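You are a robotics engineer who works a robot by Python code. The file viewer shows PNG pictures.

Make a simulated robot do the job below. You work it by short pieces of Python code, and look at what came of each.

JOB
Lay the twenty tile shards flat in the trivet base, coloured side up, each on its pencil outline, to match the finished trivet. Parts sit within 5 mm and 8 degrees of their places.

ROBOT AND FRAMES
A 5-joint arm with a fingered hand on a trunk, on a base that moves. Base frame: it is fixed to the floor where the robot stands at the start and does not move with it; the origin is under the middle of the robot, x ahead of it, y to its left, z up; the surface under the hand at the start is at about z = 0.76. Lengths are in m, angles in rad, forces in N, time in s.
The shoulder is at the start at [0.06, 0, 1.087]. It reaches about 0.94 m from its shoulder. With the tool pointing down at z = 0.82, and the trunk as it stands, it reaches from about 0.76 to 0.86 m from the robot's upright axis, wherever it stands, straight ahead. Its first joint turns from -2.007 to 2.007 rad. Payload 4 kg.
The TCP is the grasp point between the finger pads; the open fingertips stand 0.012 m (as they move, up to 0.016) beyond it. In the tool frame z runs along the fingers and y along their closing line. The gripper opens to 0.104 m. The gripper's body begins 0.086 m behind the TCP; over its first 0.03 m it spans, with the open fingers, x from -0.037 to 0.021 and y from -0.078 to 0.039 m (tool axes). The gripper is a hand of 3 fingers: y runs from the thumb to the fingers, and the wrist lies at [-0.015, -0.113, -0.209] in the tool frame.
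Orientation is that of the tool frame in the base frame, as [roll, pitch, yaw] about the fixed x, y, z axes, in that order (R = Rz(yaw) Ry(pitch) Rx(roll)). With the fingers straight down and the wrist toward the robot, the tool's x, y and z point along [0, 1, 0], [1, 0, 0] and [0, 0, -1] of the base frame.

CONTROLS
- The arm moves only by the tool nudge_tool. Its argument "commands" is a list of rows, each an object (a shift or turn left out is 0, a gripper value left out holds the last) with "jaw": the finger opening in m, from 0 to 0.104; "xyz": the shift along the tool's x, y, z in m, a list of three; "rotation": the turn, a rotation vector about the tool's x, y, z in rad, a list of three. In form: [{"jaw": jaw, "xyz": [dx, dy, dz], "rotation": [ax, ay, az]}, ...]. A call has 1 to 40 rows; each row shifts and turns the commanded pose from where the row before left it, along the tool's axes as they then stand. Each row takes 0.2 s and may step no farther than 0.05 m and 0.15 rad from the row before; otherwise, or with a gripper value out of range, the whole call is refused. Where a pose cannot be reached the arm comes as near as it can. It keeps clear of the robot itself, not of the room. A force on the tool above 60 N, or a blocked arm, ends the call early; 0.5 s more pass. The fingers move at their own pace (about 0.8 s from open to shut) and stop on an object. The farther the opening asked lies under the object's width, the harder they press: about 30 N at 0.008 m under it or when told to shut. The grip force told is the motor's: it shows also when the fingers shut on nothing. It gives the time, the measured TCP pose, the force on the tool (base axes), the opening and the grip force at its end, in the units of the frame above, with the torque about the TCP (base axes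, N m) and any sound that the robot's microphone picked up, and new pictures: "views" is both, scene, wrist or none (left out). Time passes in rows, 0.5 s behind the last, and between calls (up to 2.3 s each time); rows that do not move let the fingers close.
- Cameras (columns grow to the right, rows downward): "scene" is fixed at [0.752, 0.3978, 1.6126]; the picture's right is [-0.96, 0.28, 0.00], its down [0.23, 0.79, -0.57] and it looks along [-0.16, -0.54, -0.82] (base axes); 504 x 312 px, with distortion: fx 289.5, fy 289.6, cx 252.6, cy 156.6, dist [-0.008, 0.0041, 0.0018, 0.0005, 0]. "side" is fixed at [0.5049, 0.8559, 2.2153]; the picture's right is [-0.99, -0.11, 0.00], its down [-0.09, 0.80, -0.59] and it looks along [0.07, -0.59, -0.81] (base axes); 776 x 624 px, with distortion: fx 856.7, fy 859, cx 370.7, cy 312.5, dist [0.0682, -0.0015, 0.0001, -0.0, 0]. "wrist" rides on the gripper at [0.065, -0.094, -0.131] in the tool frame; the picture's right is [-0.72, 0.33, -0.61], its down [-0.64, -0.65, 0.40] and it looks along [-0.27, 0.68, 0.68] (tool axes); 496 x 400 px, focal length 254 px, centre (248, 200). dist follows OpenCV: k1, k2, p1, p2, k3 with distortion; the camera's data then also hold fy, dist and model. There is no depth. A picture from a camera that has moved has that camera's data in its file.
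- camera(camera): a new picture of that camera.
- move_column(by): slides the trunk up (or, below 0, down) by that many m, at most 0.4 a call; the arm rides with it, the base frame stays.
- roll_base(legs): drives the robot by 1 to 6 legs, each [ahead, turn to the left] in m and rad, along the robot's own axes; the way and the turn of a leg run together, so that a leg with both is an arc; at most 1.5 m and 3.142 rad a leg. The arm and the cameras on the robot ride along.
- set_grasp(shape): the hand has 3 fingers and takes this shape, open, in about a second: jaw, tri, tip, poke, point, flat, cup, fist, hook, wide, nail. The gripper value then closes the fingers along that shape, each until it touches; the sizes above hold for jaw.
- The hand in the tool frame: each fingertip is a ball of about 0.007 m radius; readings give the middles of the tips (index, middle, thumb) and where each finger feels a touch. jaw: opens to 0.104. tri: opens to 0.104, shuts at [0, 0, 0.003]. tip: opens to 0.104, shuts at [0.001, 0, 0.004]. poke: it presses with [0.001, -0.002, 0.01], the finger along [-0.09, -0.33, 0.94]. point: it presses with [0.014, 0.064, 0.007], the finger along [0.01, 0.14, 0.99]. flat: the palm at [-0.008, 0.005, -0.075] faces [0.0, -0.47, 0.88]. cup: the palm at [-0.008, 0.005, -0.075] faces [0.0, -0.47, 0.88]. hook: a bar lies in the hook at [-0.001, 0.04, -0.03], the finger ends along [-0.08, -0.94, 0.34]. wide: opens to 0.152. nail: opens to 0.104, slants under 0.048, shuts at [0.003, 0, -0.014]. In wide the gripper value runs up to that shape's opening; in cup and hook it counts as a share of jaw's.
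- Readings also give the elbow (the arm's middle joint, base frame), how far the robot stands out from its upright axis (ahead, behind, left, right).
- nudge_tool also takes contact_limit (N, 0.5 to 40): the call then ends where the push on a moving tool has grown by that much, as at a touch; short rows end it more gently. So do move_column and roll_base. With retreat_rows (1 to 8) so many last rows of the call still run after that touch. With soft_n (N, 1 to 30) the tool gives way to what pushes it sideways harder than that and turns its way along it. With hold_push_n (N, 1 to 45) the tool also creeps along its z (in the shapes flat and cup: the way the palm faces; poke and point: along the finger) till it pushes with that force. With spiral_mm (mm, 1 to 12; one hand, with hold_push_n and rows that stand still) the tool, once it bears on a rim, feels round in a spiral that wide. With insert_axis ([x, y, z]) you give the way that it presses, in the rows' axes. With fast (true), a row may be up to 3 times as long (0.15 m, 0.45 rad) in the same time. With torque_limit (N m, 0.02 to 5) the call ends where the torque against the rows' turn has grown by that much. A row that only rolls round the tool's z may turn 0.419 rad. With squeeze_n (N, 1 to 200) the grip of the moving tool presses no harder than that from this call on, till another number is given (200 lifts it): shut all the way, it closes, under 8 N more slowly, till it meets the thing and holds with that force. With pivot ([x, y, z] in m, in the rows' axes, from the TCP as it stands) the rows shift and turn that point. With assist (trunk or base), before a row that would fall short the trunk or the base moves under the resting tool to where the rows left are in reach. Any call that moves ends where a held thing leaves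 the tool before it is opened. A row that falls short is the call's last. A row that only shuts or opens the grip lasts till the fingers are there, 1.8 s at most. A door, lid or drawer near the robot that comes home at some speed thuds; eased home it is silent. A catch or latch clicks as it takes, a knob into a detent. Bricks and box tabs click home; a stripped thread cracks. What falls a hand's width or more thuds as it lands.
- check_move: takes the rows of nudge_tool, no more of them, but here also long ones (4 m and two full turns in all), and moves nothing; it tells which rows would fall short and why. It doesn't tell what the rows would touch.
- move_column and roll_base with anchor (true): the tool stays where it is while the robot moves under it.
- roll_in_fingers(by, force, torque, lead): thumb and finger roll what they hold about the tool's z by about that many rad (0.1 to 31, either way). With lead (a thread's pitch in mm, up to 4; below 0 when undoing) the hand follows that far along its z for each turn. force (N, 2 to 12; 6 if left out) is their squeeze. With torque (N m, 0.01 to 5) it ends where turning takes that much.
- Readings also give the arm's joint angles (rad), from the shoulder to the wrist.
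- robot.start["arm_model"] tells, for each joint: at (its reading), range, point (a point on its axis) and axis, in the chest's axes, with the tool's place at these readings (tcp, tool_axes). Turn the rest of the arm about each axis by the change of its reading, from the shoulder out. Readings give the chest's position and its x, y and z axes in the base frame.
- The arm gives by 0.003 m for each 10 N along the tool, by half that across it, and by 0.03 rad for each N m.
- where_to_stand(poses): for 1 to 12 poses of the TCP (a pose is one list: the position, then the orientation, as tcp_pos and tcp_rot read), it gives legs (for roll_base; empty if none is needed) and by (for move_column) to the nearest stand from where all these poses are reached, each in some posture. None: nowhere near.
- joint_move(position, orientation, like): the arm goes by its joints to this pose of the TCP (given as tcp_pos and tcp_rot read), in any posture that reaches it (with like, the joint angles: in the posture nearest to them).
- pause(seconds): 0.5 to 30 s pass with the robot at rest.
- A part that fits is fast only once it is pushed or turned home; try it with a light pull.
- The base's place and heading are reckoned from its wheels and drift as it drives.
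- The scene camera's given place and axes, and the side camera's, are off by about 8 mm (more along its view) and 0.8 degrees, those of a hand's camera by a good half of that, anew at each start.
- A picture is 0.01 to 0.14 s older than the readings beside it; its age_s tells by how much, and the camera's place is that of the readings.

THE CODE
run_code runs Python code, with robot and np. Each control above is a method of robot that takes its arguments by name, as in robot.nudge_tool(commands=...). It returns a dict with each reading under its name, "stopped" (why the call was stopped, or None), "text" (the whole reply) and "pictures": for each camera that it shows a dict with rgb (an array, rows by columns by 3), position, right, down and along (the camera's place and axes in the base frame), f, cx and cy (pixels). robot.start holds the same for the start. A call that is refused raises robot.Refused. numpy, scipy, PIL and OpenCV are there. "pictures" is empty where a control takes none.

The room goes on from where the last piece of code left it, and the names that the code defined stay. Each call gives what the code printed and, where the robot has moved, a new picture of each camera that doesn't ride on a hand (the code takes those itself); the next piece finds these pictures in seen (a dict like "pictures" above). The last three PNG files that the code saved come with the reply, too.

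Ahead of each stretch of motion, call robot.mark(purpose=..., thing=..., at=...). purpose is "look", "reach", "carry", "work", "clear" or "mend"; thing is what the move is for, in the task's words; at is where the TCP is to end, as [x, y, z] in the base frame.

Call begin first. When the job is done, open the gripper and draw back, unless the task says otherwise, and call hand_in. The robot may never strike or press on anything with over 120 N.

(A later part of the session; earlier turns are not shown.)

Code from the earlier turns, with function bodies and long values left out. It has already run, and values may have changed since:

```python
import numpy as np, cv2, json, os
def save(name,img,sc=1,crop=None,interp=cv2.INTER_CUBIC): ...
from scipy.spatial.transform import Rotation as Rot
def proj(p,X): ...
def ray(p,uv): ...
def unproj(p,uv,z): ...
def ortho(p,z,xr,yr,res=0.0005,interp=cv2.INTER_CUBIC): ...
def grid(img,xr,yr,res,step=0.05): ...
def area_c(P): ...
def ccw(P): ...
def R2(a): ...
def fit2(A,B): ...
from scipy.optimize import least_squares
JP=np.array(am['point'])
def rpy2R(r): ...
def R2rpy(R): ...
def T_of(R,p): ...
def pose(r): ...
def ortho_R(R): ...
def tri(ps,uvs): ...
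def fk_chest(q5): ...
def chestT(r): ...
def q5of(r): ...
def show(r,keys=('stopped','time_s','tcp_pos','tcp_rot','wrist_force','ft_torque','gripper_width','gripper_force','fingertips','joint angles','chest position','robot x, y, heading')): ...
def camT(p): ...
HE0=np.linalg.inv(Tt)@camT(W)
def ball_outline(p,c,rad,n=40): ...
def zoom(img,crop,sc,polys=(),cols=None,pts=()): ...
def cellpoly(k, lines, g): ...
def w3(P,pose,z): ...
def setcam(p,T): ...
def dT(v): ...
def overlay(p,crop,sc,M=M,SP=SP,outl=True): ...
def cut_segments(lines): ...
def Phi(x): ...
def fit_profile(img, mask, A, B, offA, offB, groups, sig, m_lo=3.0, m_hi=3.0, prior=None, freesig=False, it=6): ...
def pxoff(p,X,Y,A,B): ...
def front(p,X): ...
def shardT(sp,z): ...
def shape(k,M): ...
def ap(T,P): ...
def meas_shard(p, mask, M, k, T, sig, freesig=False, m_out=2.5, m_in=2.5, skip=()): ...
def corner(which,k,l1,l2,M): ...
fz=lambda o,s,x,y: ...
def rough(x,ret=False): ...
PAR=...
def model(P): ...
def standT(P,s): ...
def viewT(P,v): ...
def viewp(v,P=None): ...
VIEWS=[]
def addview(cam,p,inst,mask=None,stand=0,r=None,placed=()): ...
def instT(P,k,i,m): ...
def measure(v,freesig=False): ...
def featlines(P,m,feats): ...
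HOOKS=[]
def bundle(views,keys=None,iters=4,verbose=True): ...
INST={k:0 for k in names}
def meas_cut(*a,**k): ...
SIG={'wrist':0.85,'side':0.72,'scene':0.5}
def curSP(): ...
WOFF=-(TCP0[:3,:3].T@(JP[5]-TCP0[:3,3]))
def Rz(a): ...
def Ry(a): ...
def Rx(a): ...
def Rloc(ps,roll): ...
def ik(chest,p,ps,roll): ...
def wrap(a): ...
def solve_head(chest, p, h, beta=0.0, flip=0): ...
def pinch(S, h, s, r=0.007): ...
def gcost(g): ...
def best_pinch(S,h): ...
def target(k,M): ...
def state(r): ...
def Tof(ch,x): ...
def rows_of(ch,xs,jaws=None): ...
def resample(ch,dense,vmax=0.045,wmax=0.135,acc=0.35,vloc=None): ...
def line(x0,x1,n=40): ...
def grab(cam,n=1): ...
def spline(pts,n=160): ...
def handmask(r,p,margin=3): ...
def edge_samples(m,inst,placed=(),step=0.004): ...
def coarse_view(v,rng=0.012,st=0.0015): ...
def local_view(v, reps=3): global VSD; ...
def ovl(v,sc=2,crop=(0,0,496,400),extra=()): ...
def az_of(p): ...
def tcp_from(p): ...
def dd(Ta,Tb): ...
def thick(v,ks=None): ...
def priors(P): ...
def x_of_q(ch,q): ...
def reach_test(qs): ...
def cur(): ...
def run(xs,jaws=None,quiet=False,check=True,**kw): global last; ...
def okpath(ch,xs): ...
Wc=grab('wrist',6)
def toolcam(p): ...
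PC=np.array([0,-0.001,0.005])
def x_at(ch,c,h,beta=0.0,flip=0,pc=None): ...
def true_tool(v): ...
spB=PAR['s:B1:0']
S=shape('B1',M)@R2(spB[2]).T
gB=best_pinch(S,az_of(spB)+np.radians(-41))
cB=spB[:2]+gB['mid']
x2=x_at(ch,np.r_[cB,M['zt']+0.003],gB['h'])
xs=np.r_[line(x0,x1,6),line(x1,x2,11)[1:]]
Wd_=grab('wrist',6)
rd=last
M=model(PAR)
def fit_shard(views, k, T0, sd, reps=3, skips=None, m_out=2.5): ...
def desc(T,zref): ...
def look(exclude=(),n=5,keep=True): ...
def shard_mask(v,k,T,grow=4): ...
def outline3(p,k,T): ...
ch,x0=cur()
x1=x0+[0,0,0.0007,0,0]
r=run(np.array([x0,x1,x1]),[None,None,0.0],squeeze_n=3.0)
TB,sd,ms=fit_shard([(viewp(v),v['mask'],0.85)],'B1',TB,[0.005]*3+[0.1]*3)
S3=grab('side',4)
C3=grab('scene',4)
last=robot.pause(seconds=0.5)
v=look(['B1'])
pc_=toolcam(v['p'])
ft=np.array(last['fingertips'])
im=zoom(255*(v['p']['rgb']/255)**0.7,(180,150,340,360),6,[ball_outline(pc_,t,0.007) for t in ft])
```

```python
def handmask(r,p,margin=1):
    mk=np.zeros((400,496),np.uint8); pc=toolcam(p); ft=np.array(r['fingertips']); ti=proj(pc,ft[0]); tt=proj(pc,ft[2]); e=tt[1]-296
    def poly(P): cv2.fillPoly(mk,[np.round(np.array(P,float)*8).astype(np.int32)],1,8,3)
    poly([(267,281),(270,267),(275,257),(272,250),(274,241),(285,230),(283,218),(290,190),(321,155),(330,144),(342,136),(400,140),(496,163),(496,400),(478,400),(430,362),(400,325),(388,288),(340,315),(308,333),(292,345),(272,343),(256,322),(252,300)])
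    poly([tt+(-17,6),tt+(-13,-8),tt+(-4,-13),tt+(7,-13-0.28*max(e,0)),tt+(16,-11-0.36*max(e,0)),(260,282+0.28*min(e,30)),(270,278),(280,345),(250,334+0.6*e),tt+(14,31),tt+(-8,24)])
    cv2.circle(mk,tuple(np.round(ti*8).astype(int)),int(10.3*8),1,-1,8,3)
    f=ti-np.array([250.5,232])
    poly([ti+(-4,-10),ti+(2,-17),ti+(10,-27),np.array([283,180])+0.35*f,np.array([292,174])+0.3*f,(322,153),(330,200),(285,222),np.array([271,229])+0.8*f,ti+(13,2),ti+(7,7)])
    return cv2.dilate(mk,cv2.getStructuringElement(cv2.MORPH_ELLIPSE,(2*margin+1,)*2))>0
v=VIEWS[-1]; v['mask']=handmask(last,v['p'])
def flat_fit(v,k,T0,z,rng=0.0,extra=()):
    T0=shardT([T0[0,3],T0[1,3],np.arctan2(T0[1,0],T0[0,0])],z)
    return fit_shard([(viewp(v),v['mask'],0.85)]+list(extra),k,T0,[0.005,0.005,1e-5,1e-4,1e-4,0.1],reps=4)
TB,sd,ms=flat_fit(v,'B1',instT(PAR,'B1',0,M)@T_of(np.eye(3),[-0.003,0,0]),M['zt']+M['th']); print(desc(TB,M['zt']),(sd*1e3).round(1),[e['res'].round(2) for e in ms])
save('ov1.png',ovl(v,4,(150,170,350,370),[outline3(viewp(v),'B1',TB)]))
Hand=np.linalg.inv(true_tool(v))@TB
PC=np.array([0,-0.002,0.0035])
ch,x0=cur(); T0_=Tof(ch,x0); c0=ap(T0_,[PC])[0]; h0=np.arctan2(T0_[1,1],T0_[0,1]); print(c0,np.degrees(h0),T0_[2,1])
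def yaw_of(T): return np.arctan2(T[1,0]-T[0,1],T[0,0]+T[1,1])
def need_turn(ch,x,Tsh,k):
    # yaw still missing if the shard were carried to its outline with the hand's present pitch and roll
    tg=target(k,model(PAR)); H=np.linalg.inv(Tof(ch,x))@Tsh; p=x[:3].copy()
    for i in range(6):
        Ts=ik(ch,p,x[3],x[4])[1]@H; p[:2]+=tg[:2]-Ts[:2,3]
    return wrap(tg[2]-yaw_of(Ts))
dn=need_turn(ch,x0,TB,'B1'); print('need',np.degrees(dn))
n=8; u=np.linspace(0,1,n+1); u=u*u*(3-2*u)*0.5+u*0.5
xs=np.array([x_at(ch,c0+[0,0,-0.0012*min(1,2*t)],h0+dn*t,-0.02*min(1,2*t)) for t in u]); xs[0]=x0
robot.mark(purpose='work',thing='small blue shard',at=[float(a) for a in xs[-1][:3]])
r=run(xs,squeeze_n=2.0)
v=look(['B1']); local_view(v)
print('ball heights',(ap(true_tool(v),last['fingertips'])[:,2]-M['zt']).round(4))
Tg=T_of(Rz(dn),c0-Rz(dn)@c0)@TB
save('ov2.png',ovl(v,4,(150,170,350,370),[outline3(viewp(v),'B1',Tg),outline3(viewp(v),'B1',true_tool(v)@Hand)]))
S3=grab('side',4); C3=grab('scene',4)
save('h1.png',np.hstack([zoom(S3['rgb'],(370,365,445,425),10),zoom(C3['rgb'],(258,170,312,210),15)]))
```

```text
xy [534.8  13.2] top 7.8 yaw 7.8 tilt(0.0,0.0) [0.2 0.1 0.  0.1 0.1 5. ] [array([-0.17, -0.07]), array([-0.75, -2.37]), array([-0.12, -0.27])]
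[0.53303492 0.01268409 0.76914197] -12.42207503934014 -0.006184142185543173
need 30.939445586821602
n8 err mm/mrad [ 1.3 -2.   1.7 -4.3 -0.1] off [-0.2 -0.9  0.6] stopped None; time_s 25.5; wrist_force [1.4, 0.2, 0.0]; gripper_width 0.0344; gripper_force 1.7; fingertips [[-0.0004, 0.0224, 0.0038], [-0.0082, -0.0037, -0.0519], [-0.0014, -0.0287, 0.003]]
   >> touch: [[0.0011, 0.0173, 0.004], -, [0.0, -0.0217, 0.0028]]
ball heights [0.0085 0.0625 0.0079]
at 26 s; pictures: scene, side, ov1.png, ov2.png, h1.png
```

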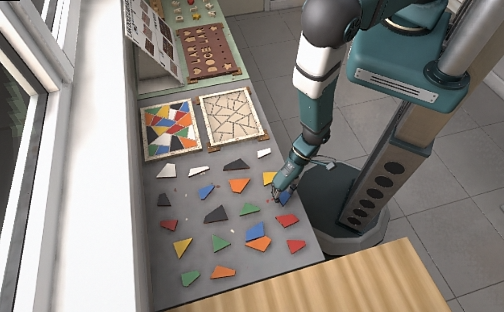

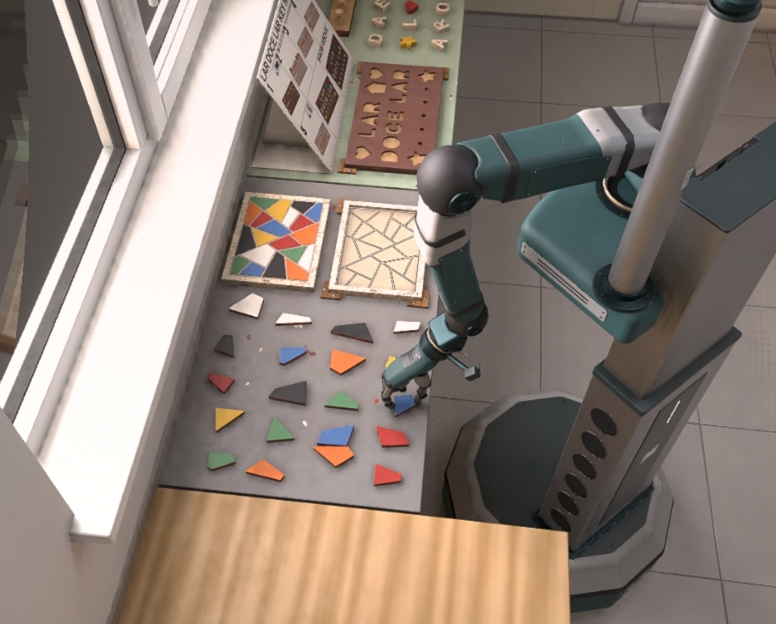

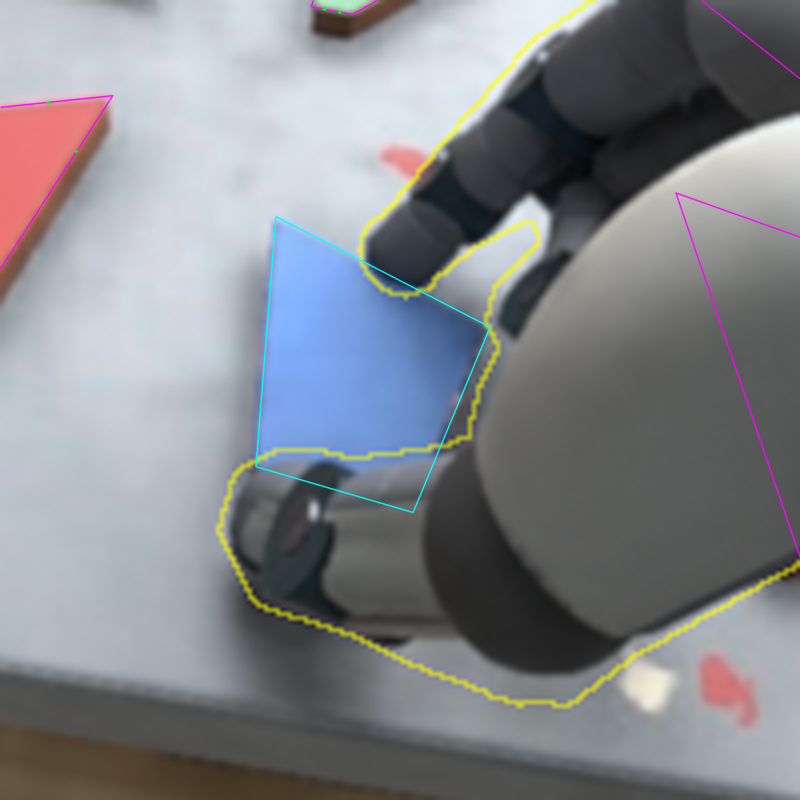

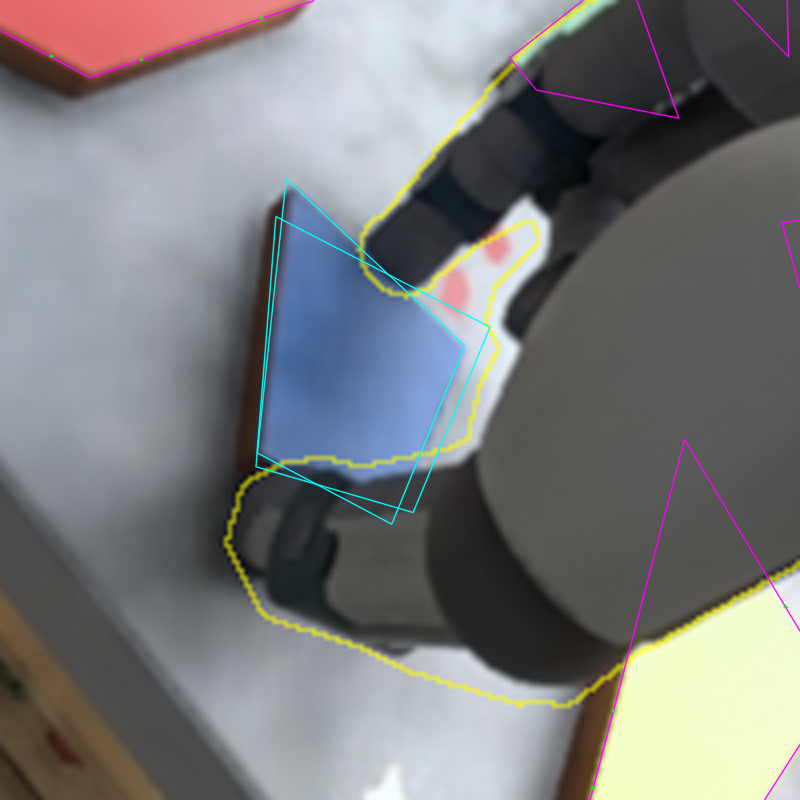

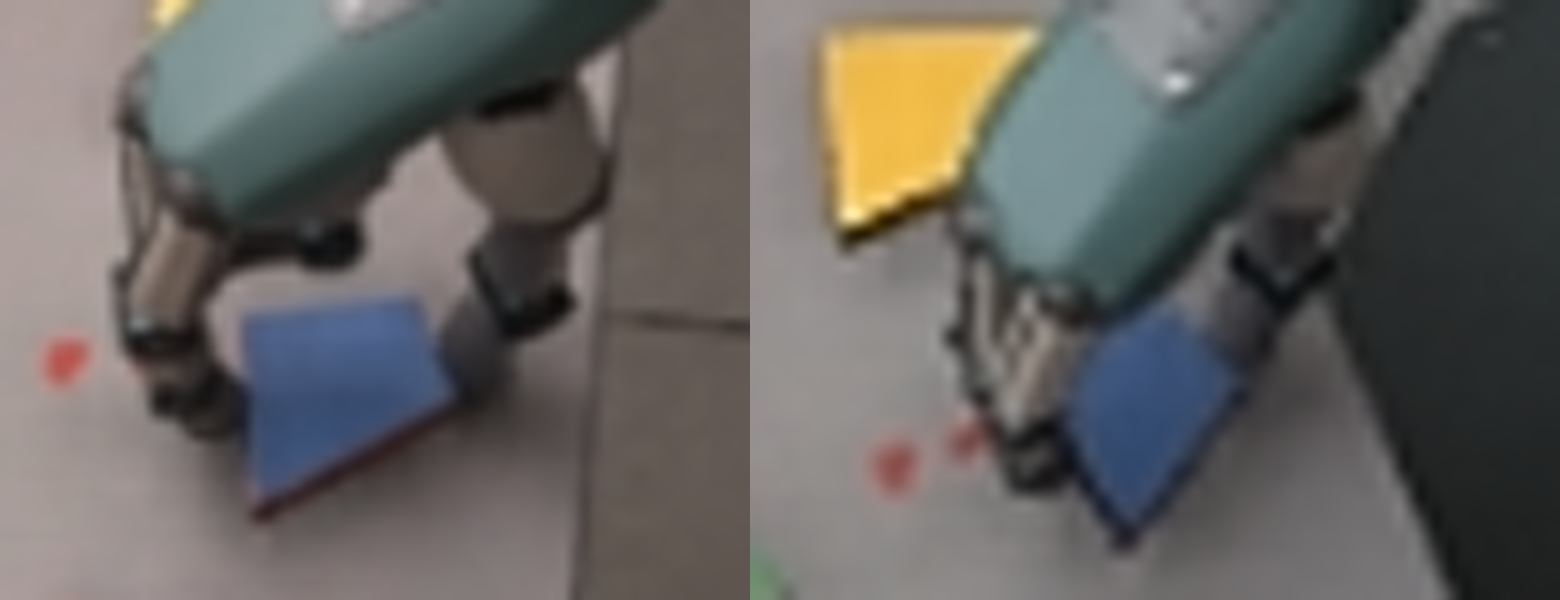

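```python
def arm_caps(T,r):
    ft=np.array(r['fingertips']); i,m_,t=ft; C=[]
    def a(p,q,r1,r2): C.append((ap(T,[p])[0],ap(T,[q])[0],r1,r2))
    a(i,i+[0.002,0.006,-0.014],0.0065,0.009); a(i+[0.002,0.006,-0.014],[0.005,0.02+0.6*i[1],-0.033],0.009,0.010); a([0.005,0.02+0.6*i[1],-0.033],[0.008,0.028,-0.065],0.010,0.011)
    a(t+[0,-0.001,0.002],t+[0,-0.008,-0.014],0.008,0.0105); a(t+[0,-0.008,-0.014],[0,-0.025+0.45*t[1],-0.042],0.0105,0.011); a([0,-0.025+0.45*t[1],-0.045],[0,-0.022,-0.08],0.014,0.017)
    a([-0.012,0.028,-0.065],[-0.011,0.03,-0.038],0.01,0.01); a([-0.011,0.03,-0.038],[-0.009,0.005,-0.037],0.01,0.01); a([-0.009,0.005,-0.037],m_,0.009,0.007)
    a([-0.002,0.022,-0.075],[-0.008,-0.045,-0.125],0.024,0.033); a([-0.012,-0.06,-0.14],-WOFF,0.04,0.042); a([0.068,-0.098,-0.136],[0.02,-0.07,-0.15],0.022,0.012)
    el=np.array(r['elbow']); C.append((ap(T,[-WOFF])[0],el,0.042,0.055)); C.append((el,ap(chestT(r),[JP[1]])[0],0.06,0.06))
    return C
def armmask(p,T,r,margin=0.3):
    H,Wd=p['rgb'].shape[:2]; mk=np.zeros((H,Wd),np.uint8)
    for a,b,r1,r2 in arm_caps(T,r):
        for t in np.linspace(0,1,16):
            c=a+(b-a)*t; z=(c-p['position'])@p['along']
            if z<0.1: continue
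            uv=proj(p,c)
            if np.abs(uv).max()<2000: cv2.circle(mk,tuple(np.round(uv*8).astype(int)),int(((r1+(r2-r1)*t)*p['f']/z+margin)*8),1,-1,8,3)
    return mk>0
def fixed_views(T,n=3):
    out=[]
    for c in ('side','scene'):
        p=grab(c,n); p=setcam(p,camT(p)@dT(PAR[c])); out.append((p,armmask(p,T,last),SIG[c]))
    return out
def showfix(fv,k,T,half=(40,27),ms=(),more=()):
    ims=[]
    for vi,((p,mask,_),h) in enumerate(zip(fv,half)):
        c=proj(p,T[:3,3]).astype(int); img=p['rgb'].copy(); img[mask]=img[mask]*0.75+np.array([60,60,0]); H,Wd=mask.shape
        c=np.clip(c,h,[Wd-h,H-h])
        im=zoom(img,(c[0]-h,c[1]-h,c[0]+h,c[1]+h),300/h,[outline3(p,k,T)]+[outline3(p,*a) for a in more],None,[q for e in ms if e['vi']==vi+1 for q in e['pts']]); ims.append(cv2.resize(im,(600,600)))
    return np.hstack(ims)
def showall(name,v,fv,k,T,ms=(),more=()):
    p=viewp(v); c=np.clip(proj(p,T[:3,3]).astype(int),75,[496-75,400-75]); img=p['rgb'].copy(); e=v['mask']^(cv2.erode(v['mask'].astype(np.uint8),np.ones((3,3)))>0); img[e]=img[e]*0.6+np.array([100,100,0])
    im=zoom(img,(c[0]-75,c[1]-75,c[0]+75,c[1]+75),4,[outline3(p,k,T)]+[outline3(p,*a) for a in more],[(255,0,255)]+[(0,255,255)]*len(more),[q for e in ms if e['vi']==0 for q in e['pts']])
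    save(name,np.hstack([im,showfix(fv,k,T,ms=ms,more=more)]))
fv=fixed_views(true_tool(v))
for use in ([],fv):
    T1,sd,ms=fit_shard([(viewp(v),v['mask'],0.85)]+use,'B1',Tg,[0.004,0.004,0.002,0.1,0.1,0.1],reps=4)
    print(desc(T1,M['zt']),(sd*1e3).round(1),[(e['vi'],e['f'][2],e['res'].round(2)) for e in ms])
    print('bottom corners',((ap(T1,shape('B1',M))-T1[:3,2]*M['th'])[:,2]-M['zt']).round(4))
print('expected',desc(Tg,M['zt']))
showall('h1.png',v,fv,'B1',T1,ms)
```

```text
xy [533.8  13.3] top 8.2 yaw 38.5 tilt(-0.9,-0.4) [ 1.1  0.7  1.  59.8 63.3 39.6] [(0, 0, array([-0.01,  0.01])), (0, 2, array([ 0.17, -0.16])), (0, 3, array([0., 0.]))]
bottom corners [0.0008 0.     0.     0.0006]
xy [534.4  13.6] top 7.9 yaw 37.6 tilt(0.3,1.1) [ 0.4  0.4  0.8 23.8 34.9 18.6] [(0, 0, array([-0.01,  0.01])), (0, 2, array([ 0.24, -0.14])), (0, 3, array([-0.04,  0.06])), (1, 0, array([0.05, 0.01])), (1, 2, array([-0.02, -0.02])), (1, 3, array([-0.13,  0.28])), (2, 0, array([ 0.02, -0.05]))]
bottom corners [-0.0005  0.0002  0.0006  0.0002]
expected xy [534.3  14.1] top 7.8 yaw 38.8 tilt(0.0,0.0)
at 26 s; pictures: h1.png
```

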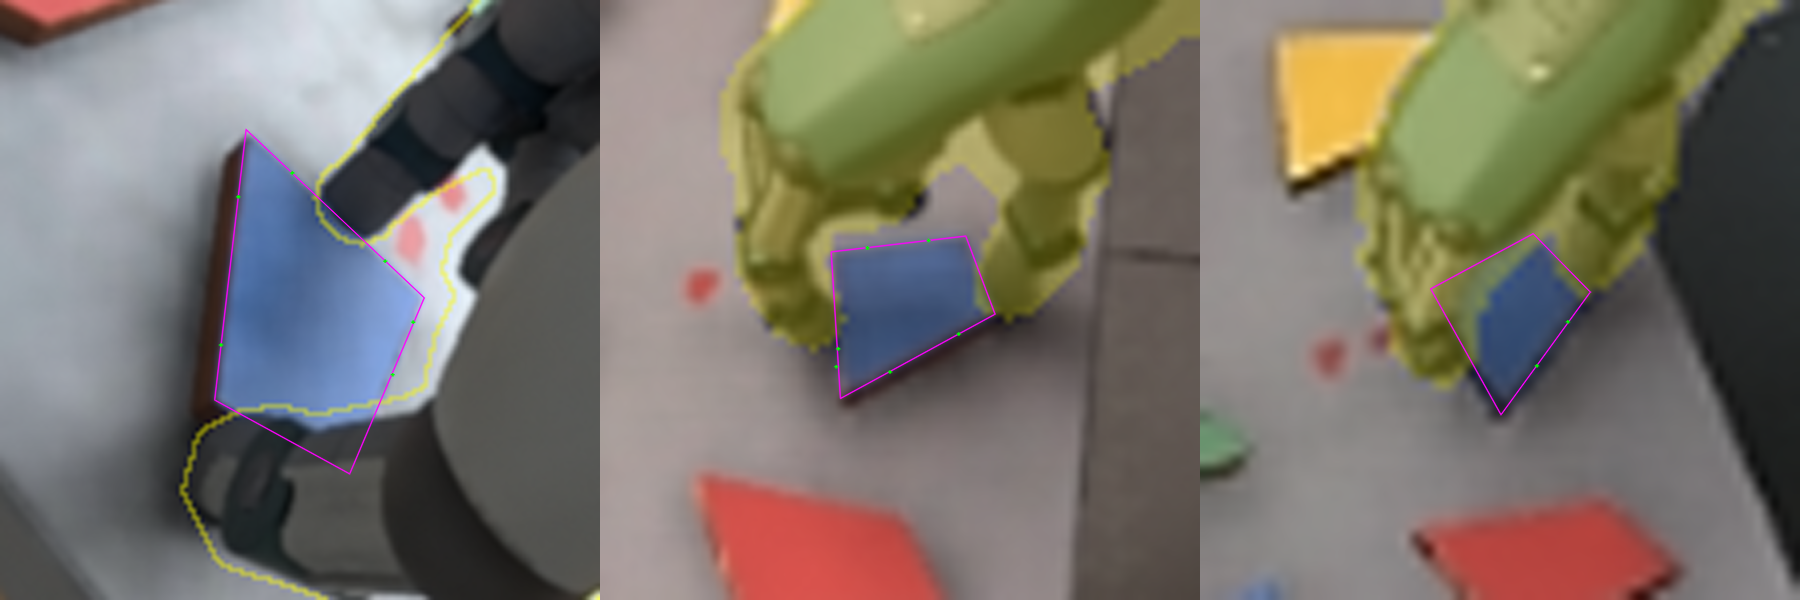

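```python
def smooth_carry(ch,xa,xb,lift,side=0.0,n=120):
    # rises straight, flows over, comes down straight
    P0_,P3=xa[:3],xb[:3]; zt_=max(P0_[2],P3[2])+lift
    t=np.linspace(0,1,n)[:,None]
    ctrl=np.array([P0_,np.r_[P0_[:2],zt_],np.r_[P0_[:2],zt_],np.r_[(P0_[:2]+P3[:2])/2+[side,0],zt_],np.r_[P3[:2],zt_],np.r_[P3[:2],zt_],P3])
    from scipy.special import comb
    B=sum(comb(6,i)*t**i*(1-t)**(6-i)*ctrl[i] for i in range(7))
    w=np.clip((t-0.12)/0.76,0,1); w=w*w*(3-2*w)
    return np.hstack([B,xa[3:5]*(1-w)+xb[3:5]*w])
def x_for_shard(ch,H,tg,ztop,o):
    p=np.r_[tg[:2],ztop]
    for i in range(6):
        Ts=ik(ch,p,*o)[1]@H; p=p+np.r_[tg[:2],ztop]-Ts[:3,3]
    return np.r_[p,o],wrap(tg[2]-yaw_of(Ts))
TB,sd,ms=flat_fit(v,'B1',T1,M['zt']+M['th'],extra=fv); print(desc(TB,M['zt']),(sd*1e3).round(1))
Hand=np.linalg.inv(true_tool(v))@TB
ch,x0=cur(); tg=target('B1',M)
xh,dn=x_for_shard(ch,Hand,tg,M['zf']+M['th']+0.014,x0[3:]); print(xh,np.degrees(dn))
robot.mark(purpose='carry',thing='small blue shard',at=[float(xh[0]),float(xh[1]),float(xh[2]-0.014)])
xs=resample(ch,smooth_carry(ch,x0,xh,0.03),vmax=0.035,acc=0.15)
xs=np.r_[[x0,x0],xs]
r=run(xs,squeeze_n=6.0)
del INST['B1']
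v=look(); local_view(v); print('view corr',(PAR['v:%d'%v['id']]*1e3).round(1))
Tp=true_tool(v)@Hand; fv=fixed_views(true_tool(v))
T1,sd,ms=fit_shard([(viewp(v),v['mask'],0.85)]+fv,'B1',Tp,[0.002,0.002,0.002,0.1,0.1,0.05],reps=4)
print('rigid',desc(Tp,M['zf'])); print('fit  ',desc(T1,M['zf']),(sd*1e3).round(1),[(e['vi'],e['f'][2],e['res'].round(2)) for e in ms]); print('target',(tg*[1e3,1e3,57.3]).round(1))
showall('h1.png',v,fv,'B1',T1,ms); save('ov1.png',ovl(v,2))
```

```text
xy [534.2  13.5] top 7.8 yaw 38.0 tilt(-0.0,0.0) [0.1 0.1 0.  0.1 0.1 3.6]
[ 0.65552976 -0.27169051  0.79575355  2.46509694  0.16159135] 0.9379172620393612
n16 err mm/mrad [ 0.2  0.5 -1.4  6.5 -0.2] off [ 0.1  0.3 -0.2] stopped None; time_s 29.1; wrist_force [0.0, 0.1, -0.8]; gripper_width 0.0341; gripper_force 3.0; fingertips [[-0.0004, 0.0224, 0.0038], [-0.0085, -0.0042, -0.0541], [0.0002, -0.0278, 0.0031]]
   >> touch: [[0.0012, 0.0185, 0.0034], -, [0.0001, -0.0219, 0.0042]]
view corr [-0.2 -1.1  0.6  1.8 -2.  -0.1]
rigid xy [ 654.8 -268.5] top 20.3 yaw -0.7 tilt(0.4,-0.1)
fit   xy [ 655.6 -269.4] top 16.8 yaw 0.2 tilt(-3.3,7.5) [ 0.6  0.3  0.6 12.6 53.9 21.3] [(0, 0, array([ 0.09, -0.13])), (0, 2, array([ 0.21, -0.09])), (0, 3, array([-0.24,  0.43])), (1, 0, array([0.89, 1.  ])), (1, 2, array([ 0.23, -0.06])), (2, 0, array([0.81, 0.64])), (2, 2, array([0.24, 0.11]))]
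target [ 6.545e+02 -2.699e+02  1.000e-01]
at 29 s; pictures: scene, side, h1.png, ov1.png
```

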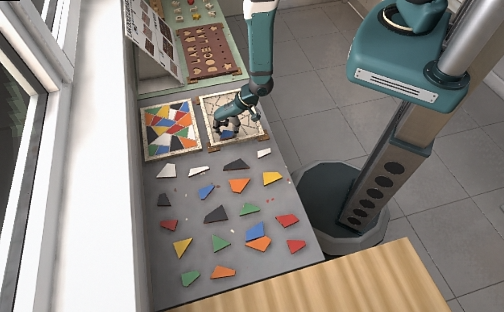

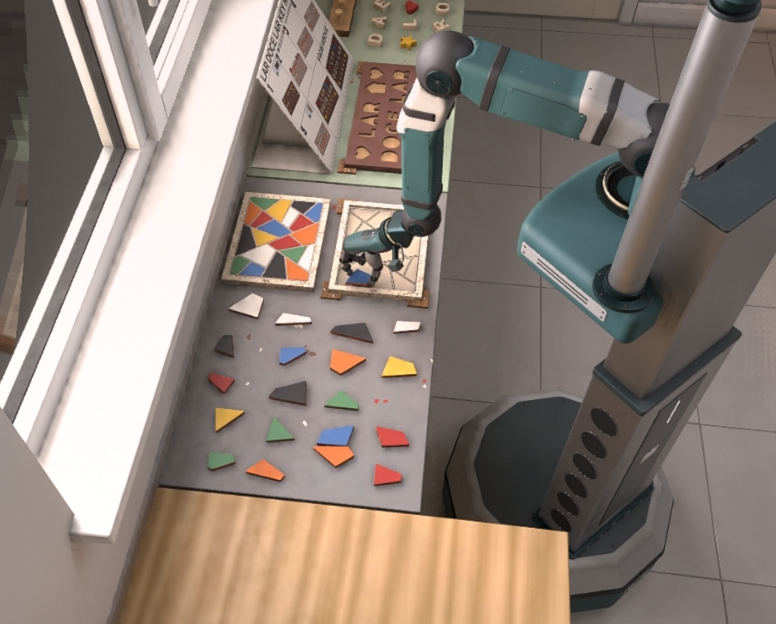

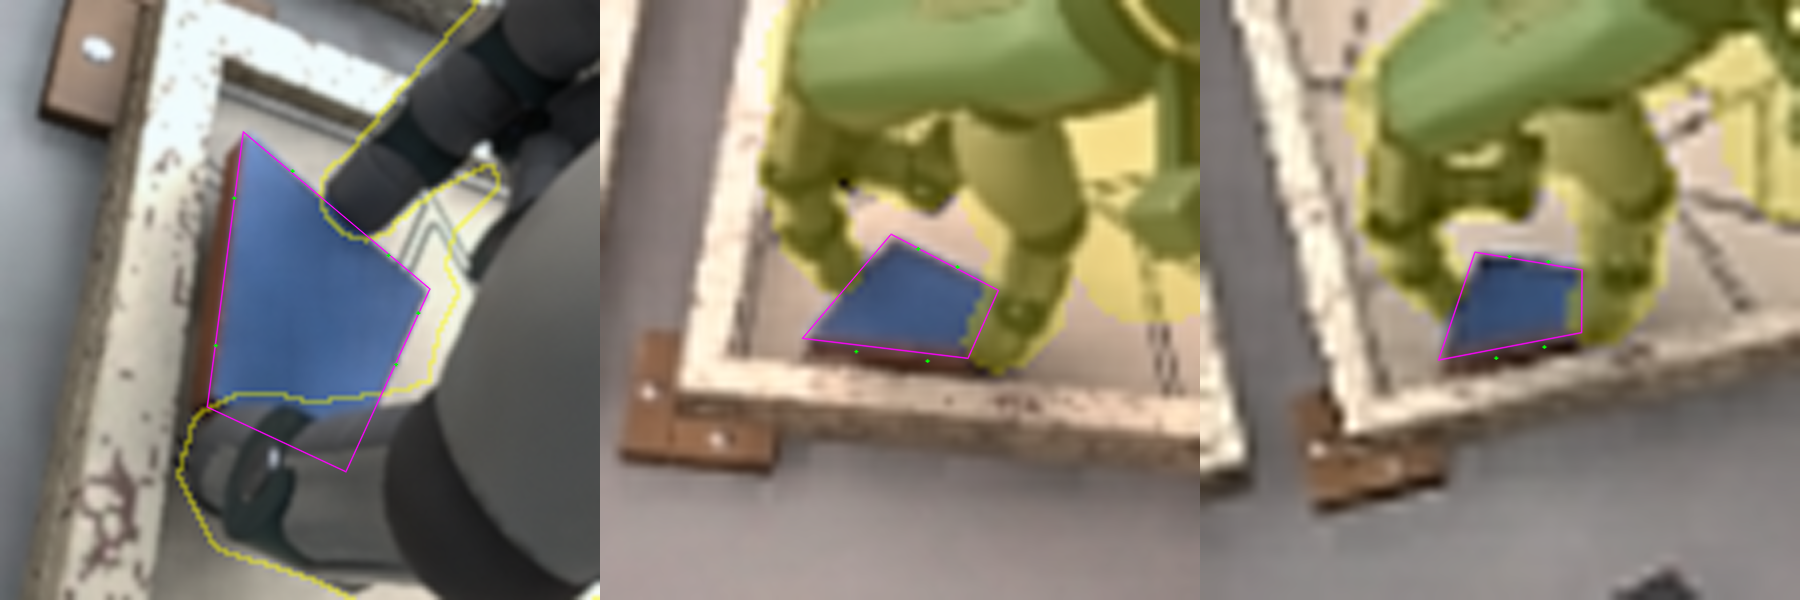

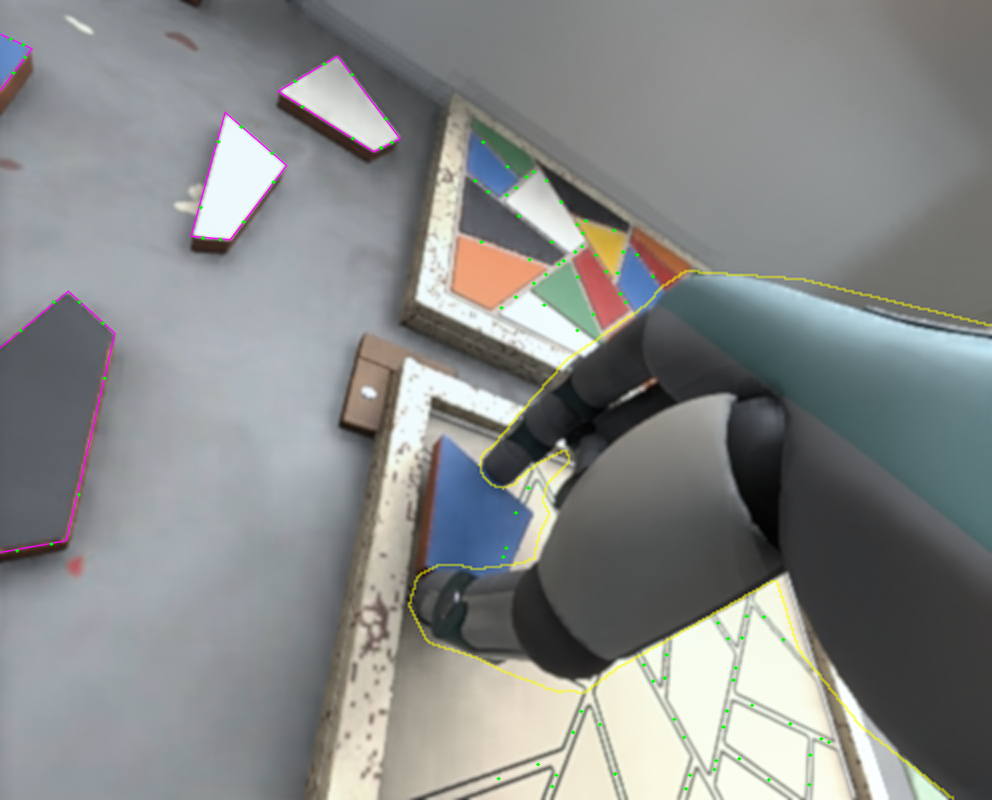

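```python
va,vb=VIEWS[-2],VIEWS[-1]
cr=(195,200,295,320)
save('z.png',np.hstack([zoom(255*(va['p']['rgb']/255)**0.6,cr,8,[outline3(viewp(va),'B1',TB)]),zoom(255*(vb['p']['rgb']/255)**0.6,cr,8,[outline3(viewp(vb),'B1',Tp)])]))
for use in ([],fv[:1],fv):
    T1,sd,ms=fit_shard([(viewp(v),v['mask'],0.85)]+use,'B1',Tp,[0.003,0.003,0.003,0.2,0.2,0.1],reps=8)
    print('fit  ',desc(T1,M['zf']),(sd*1e3).round(1),[(e['vi'],e['f'][2],e['res'].round(2),e['w'].round(1)) for e in ms])
save('h1.png',np.hstack([zoom(255*(fv[0][0]['rgb']/255)**0.7,(335,250,390,300),14,[outline3(fv[0][0],'B1',T1),outline3(fv[0][0],'B1',Tp)],[(255,0,255),(0,255,255)]),zoom(255*(fv[1][0]['rgb']/255)**0.7,(208,116,243,151),20,[outline3(fv[1][0],'B1',T1),outline3(fv[1][0],'B1',Tp)],[(255,0,255),(0,255,255)])]))
print([(e['f'],e['res'].round(2)) for e in v['ms'] if np.abs(e['res']).max()>0.4])
```

```text
fit   xy [ 654.8 -267.9] top 19.7 yaw -0.5 tilt(-0.2,4.4) [  1.1   0.6   1.3  12.5 127.   51.4] [(0, 0, array([-0.02,  0.02]), np.float64(4.1)), (0, 2, array([ 0.03, -0.04]), np.float64(-4.1)), (0, 3, array([ 0.01, -0.01]), np.float64(-6.6))]
fit   xy [ 654.8 -268.9] top 17.6 yaw 1.2 tilt(-5.5,6.1) [ 0.5  0.3  0.6 11.1 53.9 21.1] [(0, 0, array([ 0.04, -0.1 ]), np.float64(3.5)), (0, 2, array([ 0.15, -0.08]), np.float64(-3.8)), (0, 3, array([-0.1 ,  0.24]), np.float64(-5.8)), (1, 0, array([1.08, 1.11]), np.float64(1.9)), (1, 2, array([ 0.2, -0.1]), np.float64(-1.8)), (1, 3, array([-0.26, -0.11]), np.float64(-1.1))]
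fit   xy [ 655.7 -269.6] top 16.3 yaw 0.5 tilt(-4.2,7.9) [ 0.7  0.3  0.6 13.8 71.  27.7] [(0, 0, array([ 0.1 , -0.14]), np.float64(3.3)), (0, 2, array([ 0.24, -0.12]), np.float64(-3.6)), (0, 3, array([-0.28,  0.52]), np.float64(-5.7)), (1, 0, array([0.87, 0.93]), np.float64(1.8)), (1, 2, array([ 0.3 , -0.03]), np.float64(-1.7)), (2, 0, array([0.79, 0.6 ]), np.float64(1.1)), (2, 2, array([0.29, 0.14]), np.float64(-1.2))]
Traceback (most recent call last):
  File "code33", line 9, in <module>
    print([(e['f'],e['res'].round(2)) for e in v['ms'] if np.abs(e['res']).max()>0.4])
                                                                 ~^^^^^^^
KeyError: 'res'
at 29 s; pictures: z.png, h1.png
```

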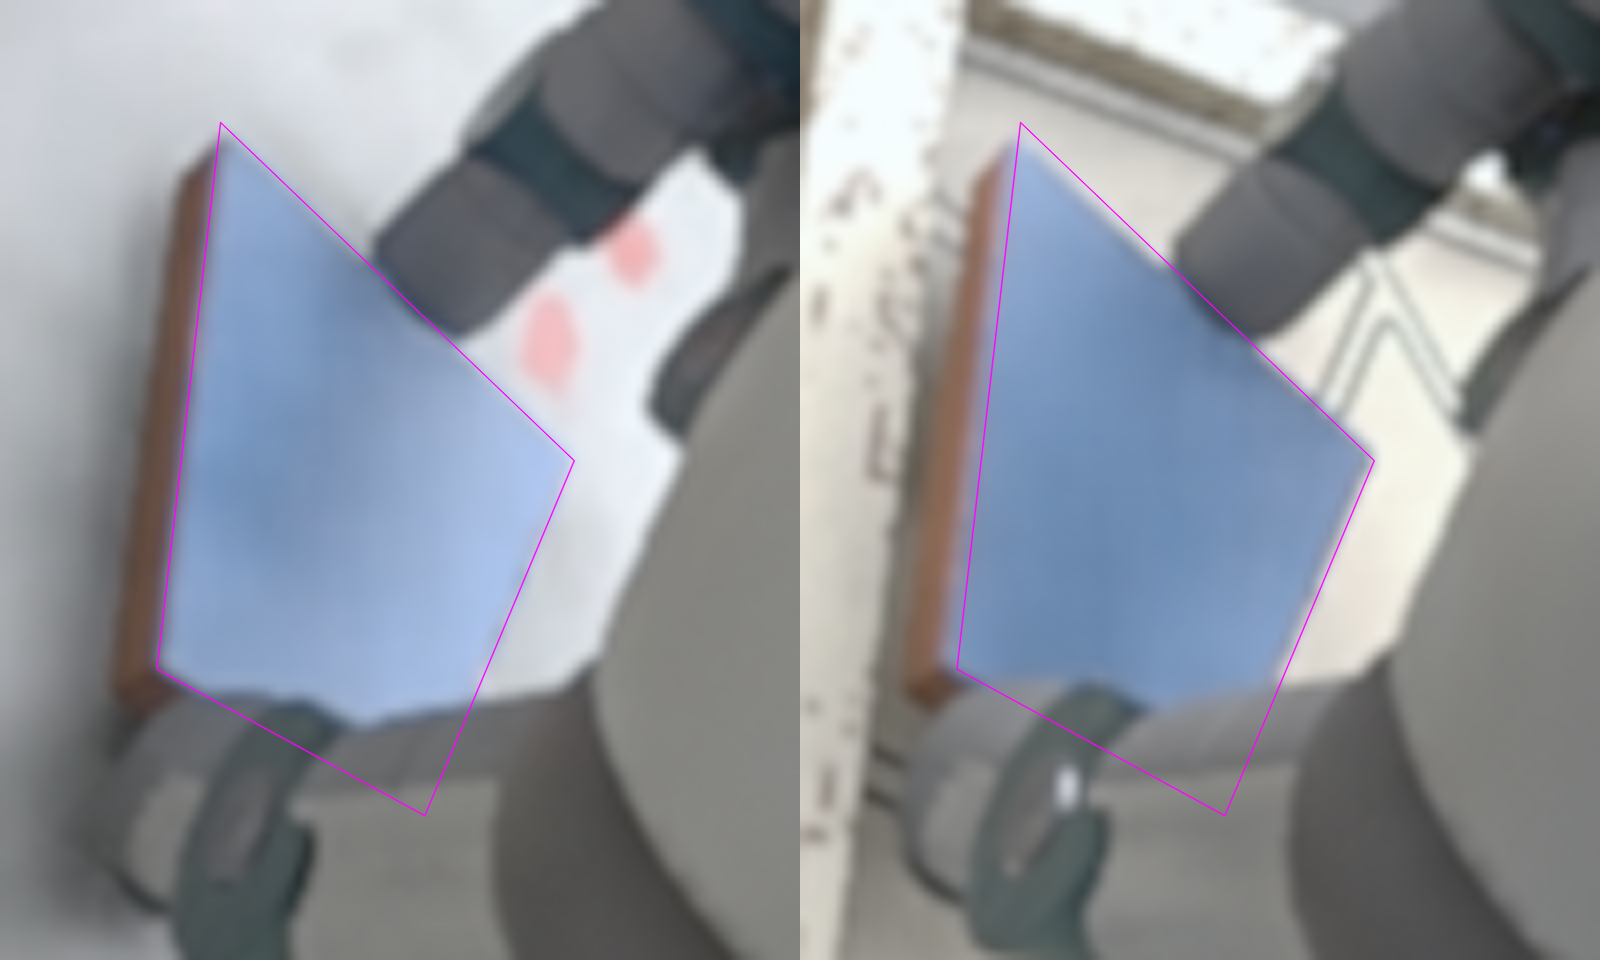

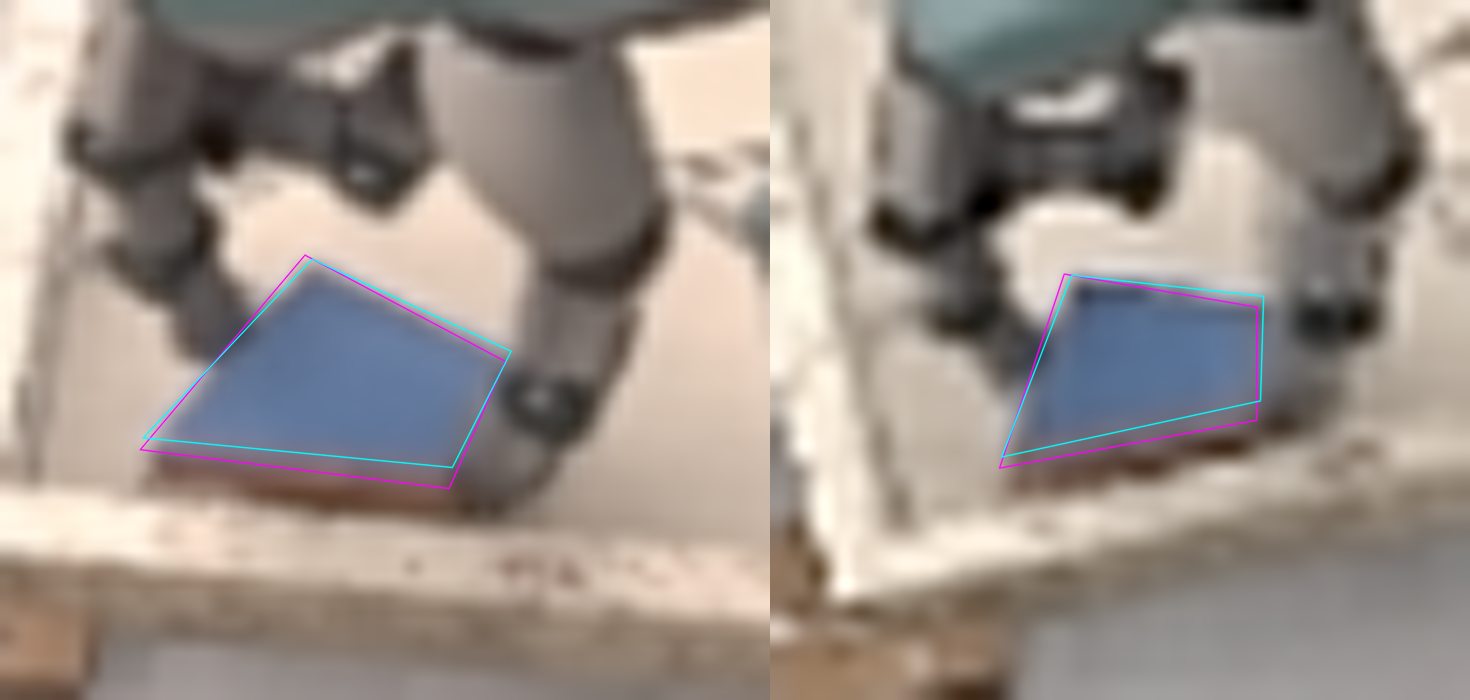

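```python
def rect(hx,hy,z,m): return w3(np.array([[hx,hy],[-hx,hy],[-hx,-hy],[hx,-hy]]),m['base'],z)
bundle([u for u in VIEWS],iters=2); M=model(PAR)
ims=[]
for vv,cr in ((VIEWS[-1],(190,165,270,235)),(VIEWS[3],(45,175,125,245)),(VIEWS[3],(205,195,285,265))):
    p=viewp(vv); hw=PAR['hw']
    pl=[proj(p,rect(hw[0]+0.0015,hw[1]+0.0015,M['zf'],M)),proj(p,rect(hw[0]+0.0015,hw[1]+0.0015,M['zf']+0.006,M)),proj(p,rect(hw[0]+0.0165,hw[1]+0.0165,M['zf']+0.006,M))]
    ims.append(zoom(vv['p']['rgb'],cr,7,pl,[(255,0,255),(0,255,255),(0,160,0)]))
save('z.png',np.hstack(ims))
```

```text
0 wrist: base n31 mad 0.07  fin n33 mad 0.16  shard n4 mad 0.05  [-0.2  0.2  0.3 -1.8  0.2 -1.8]
1 side: base n33 mad 0.06  fin n33 mad 0.16  shard n70 mad 0.10  
2 scene: fin n2 mad 0.11  shard n62 mad 0.11  
3 wrist: base n28 mad 0.07  fin n33 mad 0.15  shard n4 mad 0.09  [ 0.2  0.2 -0.3 -1.   0.3 -1.1]
4 wrist: base n4 mad 0.05  fin n2 mad 0.24  shard n62 mad 0.12  [ 0.7  0.3 -0.6 -0.3 -1.6 -0.4]
5 wrist: base n4 mad 0.08  shard n63 mad 0.13  [ 0.2 -0.1  0.1  0.  -0.4  0.1]
6 wrist: fin n7 mad 0.20  shard n54 mad 0.14  [-0.6  0.6  0.1 -0.7  2.1  0.8]
7 wrist: fin n2 mad 0.29  shard n55 mad 0.13  [-0.   0.1 -0.5  1.3  0.1 -0.9]
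8 wrist: fin n3 mad 0.20  shard n52 mad 0.12  [ 0.2 -0.5 -0.2  0.8  0.1  2.2]
9 wrist: shard n36 mad 0.09  [-0.1 -0.   0.8  1.3  0.2  1.3]
10 wrist: base n20 mad 0.10  fin n19 mad 0.15  shard n14 mad 0.09  [-0.2 -0.8  0.3  0.8 -1.2 -0.7]
wrist [ 0.35 -2.03  8.89  6.99 -1.62 -8.04] +- [0.63 0.73 1.15 0.77 1.02 1.18]
side [ 0.02 -0.09  7.91 -0.13  0.52 -2.12] +- [2.07 1.25 2.16 0.58 1.01 1.26]
scene [-0.36 -6.38 20.76 -1.61  2.89 -2.05] +- [2.05 1.65 1.3  1.52 1.78 1.43]
hw [ 84.97 114.53] +- [0.14 0.19]
g [1.51] +- [0.01]
z [761.95   7.79 771.6  779.19] +- [1.28 0.2  1.28 1.25]
base [ 618.93 -369.65    0.86] +- [0.9  0.92 1.62]
fin [ 8.4864e+02 -3.6986e+02 -1.9000e-01] +- [1.12 1.17 1.62]
at 29 s; pictures: z.png
```

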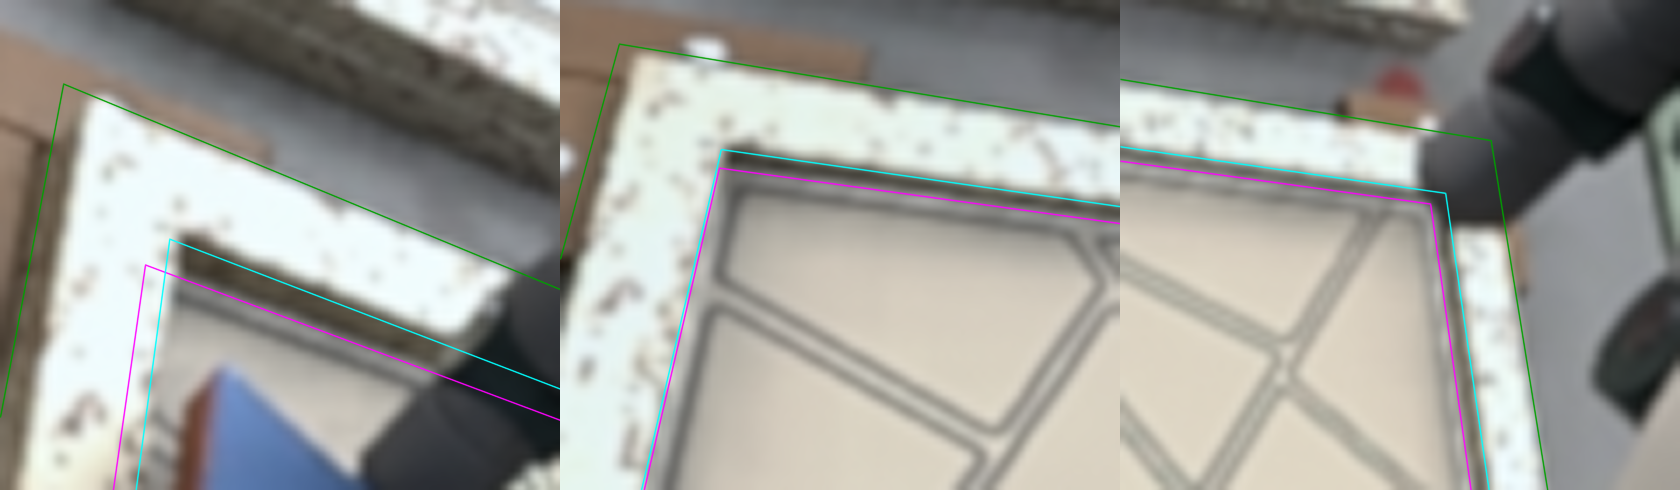

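```python
TOUCH=[(7,np.array([-0.0046,0.0396,0.0104]),0,0.0005)]
def touch_hook(P):
    return [(ap(viewT(P,VIEWS[i])@np.linalg.inv(HE0@dT(P['wrist'])),[pt])[0,2]-P['z'][zi])/s for i,pt,zi,s in TOUCH]
HOOKS.append(touch_hook)
v=VIEWS[-1]; v['mask2']=v['mask']; v['mask']=v['mask']|shard_mask(v,'B1',Tp); measure(v); v['mask']=v['mask2']
bundle(VIEWS,iters=2); M=model(PAR)
def inbase(X): return (np.atleast_2d(X)[:,:2]-M['base'][:2])@R2(M['base'][2])
def pivot_fit(v,k,Hprev,extra=(),sd=(0.0006,0.0006,0.0006,0.01,0.15,0.015),reps=4):
    # fit in the tool frame: the shard mostly swings about the pinch line
    Tt=true_tool(v); Ti=np.linalg.inv(Tt)
    vs=[(setcam(p,Ti@camT(p)),m_,s_) for p,m_,s_ in [(viewp(v),v['mask'],0.85)]+list(extra)]
    H,sdo,ms=fit_shard(vs,k,Hprev,sd,reps=reps); return H,sdo,ms
Hand,sd,ms=pivot_fit(v,'B1',Hand); T1=true_tool(v)@Hand
print(desc(T1,M['zf']),(sd*1e3).round(1),[e['res'].round(2) for e in ms]); tg=target('B1',M); print(tg)
print('tips in base',inbase(ap(true_tool(v),last['fingertips'])).round(4),(ap(true_tool(v),last['fingertips'])[:,2]-M['zf']).round(4),PAR['hw']+0.0015)
def x_from_T(ch,T,o0):
    f=lambda x:Rot.from_matrix(ik(ch,T[:3,3],*x)[1][:3,:3].T@T[:3,:3]).as_rotvec()
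    return np.r_[T[:3,3],least_squares(f,o0).x]
def vis_state(v):
    ch,x,_=state(last); return ch,x_from_T(ch,true_tool(v),x[3:])
ch,x0=vis_state(v); H=np.linalg.inv(Tof(ch,x0))@T1
xa,dn=x_for_shard(ch,H,tg,M['zf']+M['th']+0.008,x0[3:]); xb,_=x_for_shard(ch,H,tg,M['zf']+M['th']-0.0015,x0[3:]); print(np.degrees(dn),(xa-x0)*1e3)
xs=np.r_[line(x0,xa,3),line(xa,xb,7)[1:]]
r=run(xs,contact_limit=1.5)
v=look(); v['mask2']=v['mask']; v['mask']=v['mask']|shard_mask(v,'B1',true_tool(v)@Hand,5); local_view(v); v['mask']=v['mask2']
print('reached',((vis_state(v)[1]-xs[-1])*1e3).round(1))
H2,sd,ms=pivot_fit(v,'B1',Hand); T2=true_tool(v)@H2; print(desc(T2,M['zf']),[e['res'].round(2) for e in ms])
T3,sd,ms=flat_fit(v,'B1',T2,M['zf']+M['th']); print(desc(T3,M['zf']),[e['res'].round(2) for e in ms])
print('ball heights',(ap(true_tool(v),last['fingertips'])[:,2]-M['zf']).round(4))
fv=fixed_views(true_tool(v)); showall('h1.png',v,fv,'B1',T3,ms,[('B1',shardT(tg,M['zf']+M['th']))])
```

```text
0 wrist: base n31 mad 0.07  fin n33 mad 0.15  shard n4 mad 0.05  [-0.2  0.1  0.2 -1.9  0.2 -1.8]
1 side: base n33 mad 0.06  fin n33 mad 0.16  shard n70 mad 0.10  
2 scene: fin n2 mad 0.10  shard n62 mad 0.11  
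3 wrist: base n28 mad 0.07  fin n33 mad 0.15  shard n4 mad 0.09  [ 0.1  0.1 -0.3 -1.2  0.3 -1. ]
4 wrist: base n4 mad 0.06  fin n2 mad 0.23  shard n62 mad 0.12  [ 0.7  0.3 -0.6 -0.3 -1.6 -0.4]
5 wrist: base n4 mad 0.08  shard n63 mad 0.13  [ 0.1 -0.2  0.1  0.1 -0.4  0.1]
6 wrist: fin n7 mad 0.20  shard n54 mad 0.14  [-0.5  0.6  0.1 -0.5  2.2  0.8]
7 wrist: fin n2 mad 0.29  shard n55 mad 0.13  [ 0.1  0.1 -0.5  1.5  0.2 -0.9]
8 wrist: fin n3 mad 0.20  shard n52 mad 0.12  [ 0.3 -0.4 -0.2  1.1  0.2  2.2]
9 wrist: shard n36 mad 0.09  [-0.3 -0.   0.8  1.2  0.   1.3]
10 wrist: base n19 mad 0.10  fin n19 mad 0.15  shard n14 mad 0.10  [-0.3 -0.8  0.4  0.6 -1.2 -0.7]
wrist [ 0.24 -1.66 10.    6.58 -1.02 -7.29] +- [0.6  0.62 0.66 0.71 0.92 1.03]
side [-1.49  0.15  7.13 -0.18  1.14 -1.25] +- [1.76 1.2  2.11 0.58 0.9  1.08]
scene [-1.47 -5.89 20.77 -1.61  3.43 -1.16] +- [1.89 1.58 1.29 1.52 1.73 1.25]
hw [ 85.08 114.67] +- [0.12 0.16]
g [1.51] +- [0.01]
z [760.64   7.82 770.34 777.93] +- [0.53 0.2  0.58 0.56]
base [ 6.1921e+02 -3.7033e+02 -2.9000e-01] +- [0.88 0.77 1.41]
fin [ 849.2  -370.8    -1.31] +- [1.05 0.95 1.42]
xy [ 656.  -268.5] top 20.4 yaw -1.1 tilt(1.5,3.8) [0.2 0.3 0.4 9.2 9.5 6.6] [array([-0.09,  0.04]), array([-0.03, -0.03]), array([ 0.09, -0.04])]
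[ 6.55838806e-01 -2.71028240e-01 -2.89605290e-04]
tips in base [[0.0571 0.0921]
 [0.0264 0.0888]
 [0.0103 0.1102]] [0.0204 0.0768 0.0203] [0.08658346 0.11616949]
1.4113368947028855 [-0.21093255 -2.55993385 -4.6025714   0.          0.        ]
n8 err mm/mrad [ 1.2 -0.9  2.1  0.1 -3.2] off [ 0.   0.2 -0.1] stopped stopped in row 8: the force on the tool changed by as much as was asked; the commanded pose now lies on the row's line, as far along as the tool got; time_s 31.3; wrist_force [0.1, -1.2, 0.7]; gripper_width 0.0348; gripper_force 3.3; fingertips [[-0.0008, 0.0216, 0.0044], [-0.0085, -0.0042, -0.0541], [-0.0018, -0.0287, 0.0031]]
   >> touch: [[0.0005, 0.0184, 0.0041], -, [0.0008, -0.0222, 0.0024]]
   >> stopped in row 8: the force on the tool changed by as much as was asked; the commanded pose now lies on the row's line, as far along as the tool got
reached [ 0.3 -0.1  2.   0.1 -3.9]
xy [ 656.4 -271.4] top 8.6 yaw -1.2 tilt(1.0,0.7) [array([0.01, 0.01]), array([-0.16, -0.18]), array([ 0.14, -0.08]), array([-0.12,  0.04])]
xy [ 656.6 -271.8] top 7.8 yaw -0.8 tilt(0.0,0.0) [array([0.15, 0.11]), array([-0.55, -0.95]), array([0.44, 0.2 ]), array([ 0.1 , -0.01])]
ball heights [0.0077 0.0647 0.008 ]
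at 31 s; pictures: scene, side, h1.png
```

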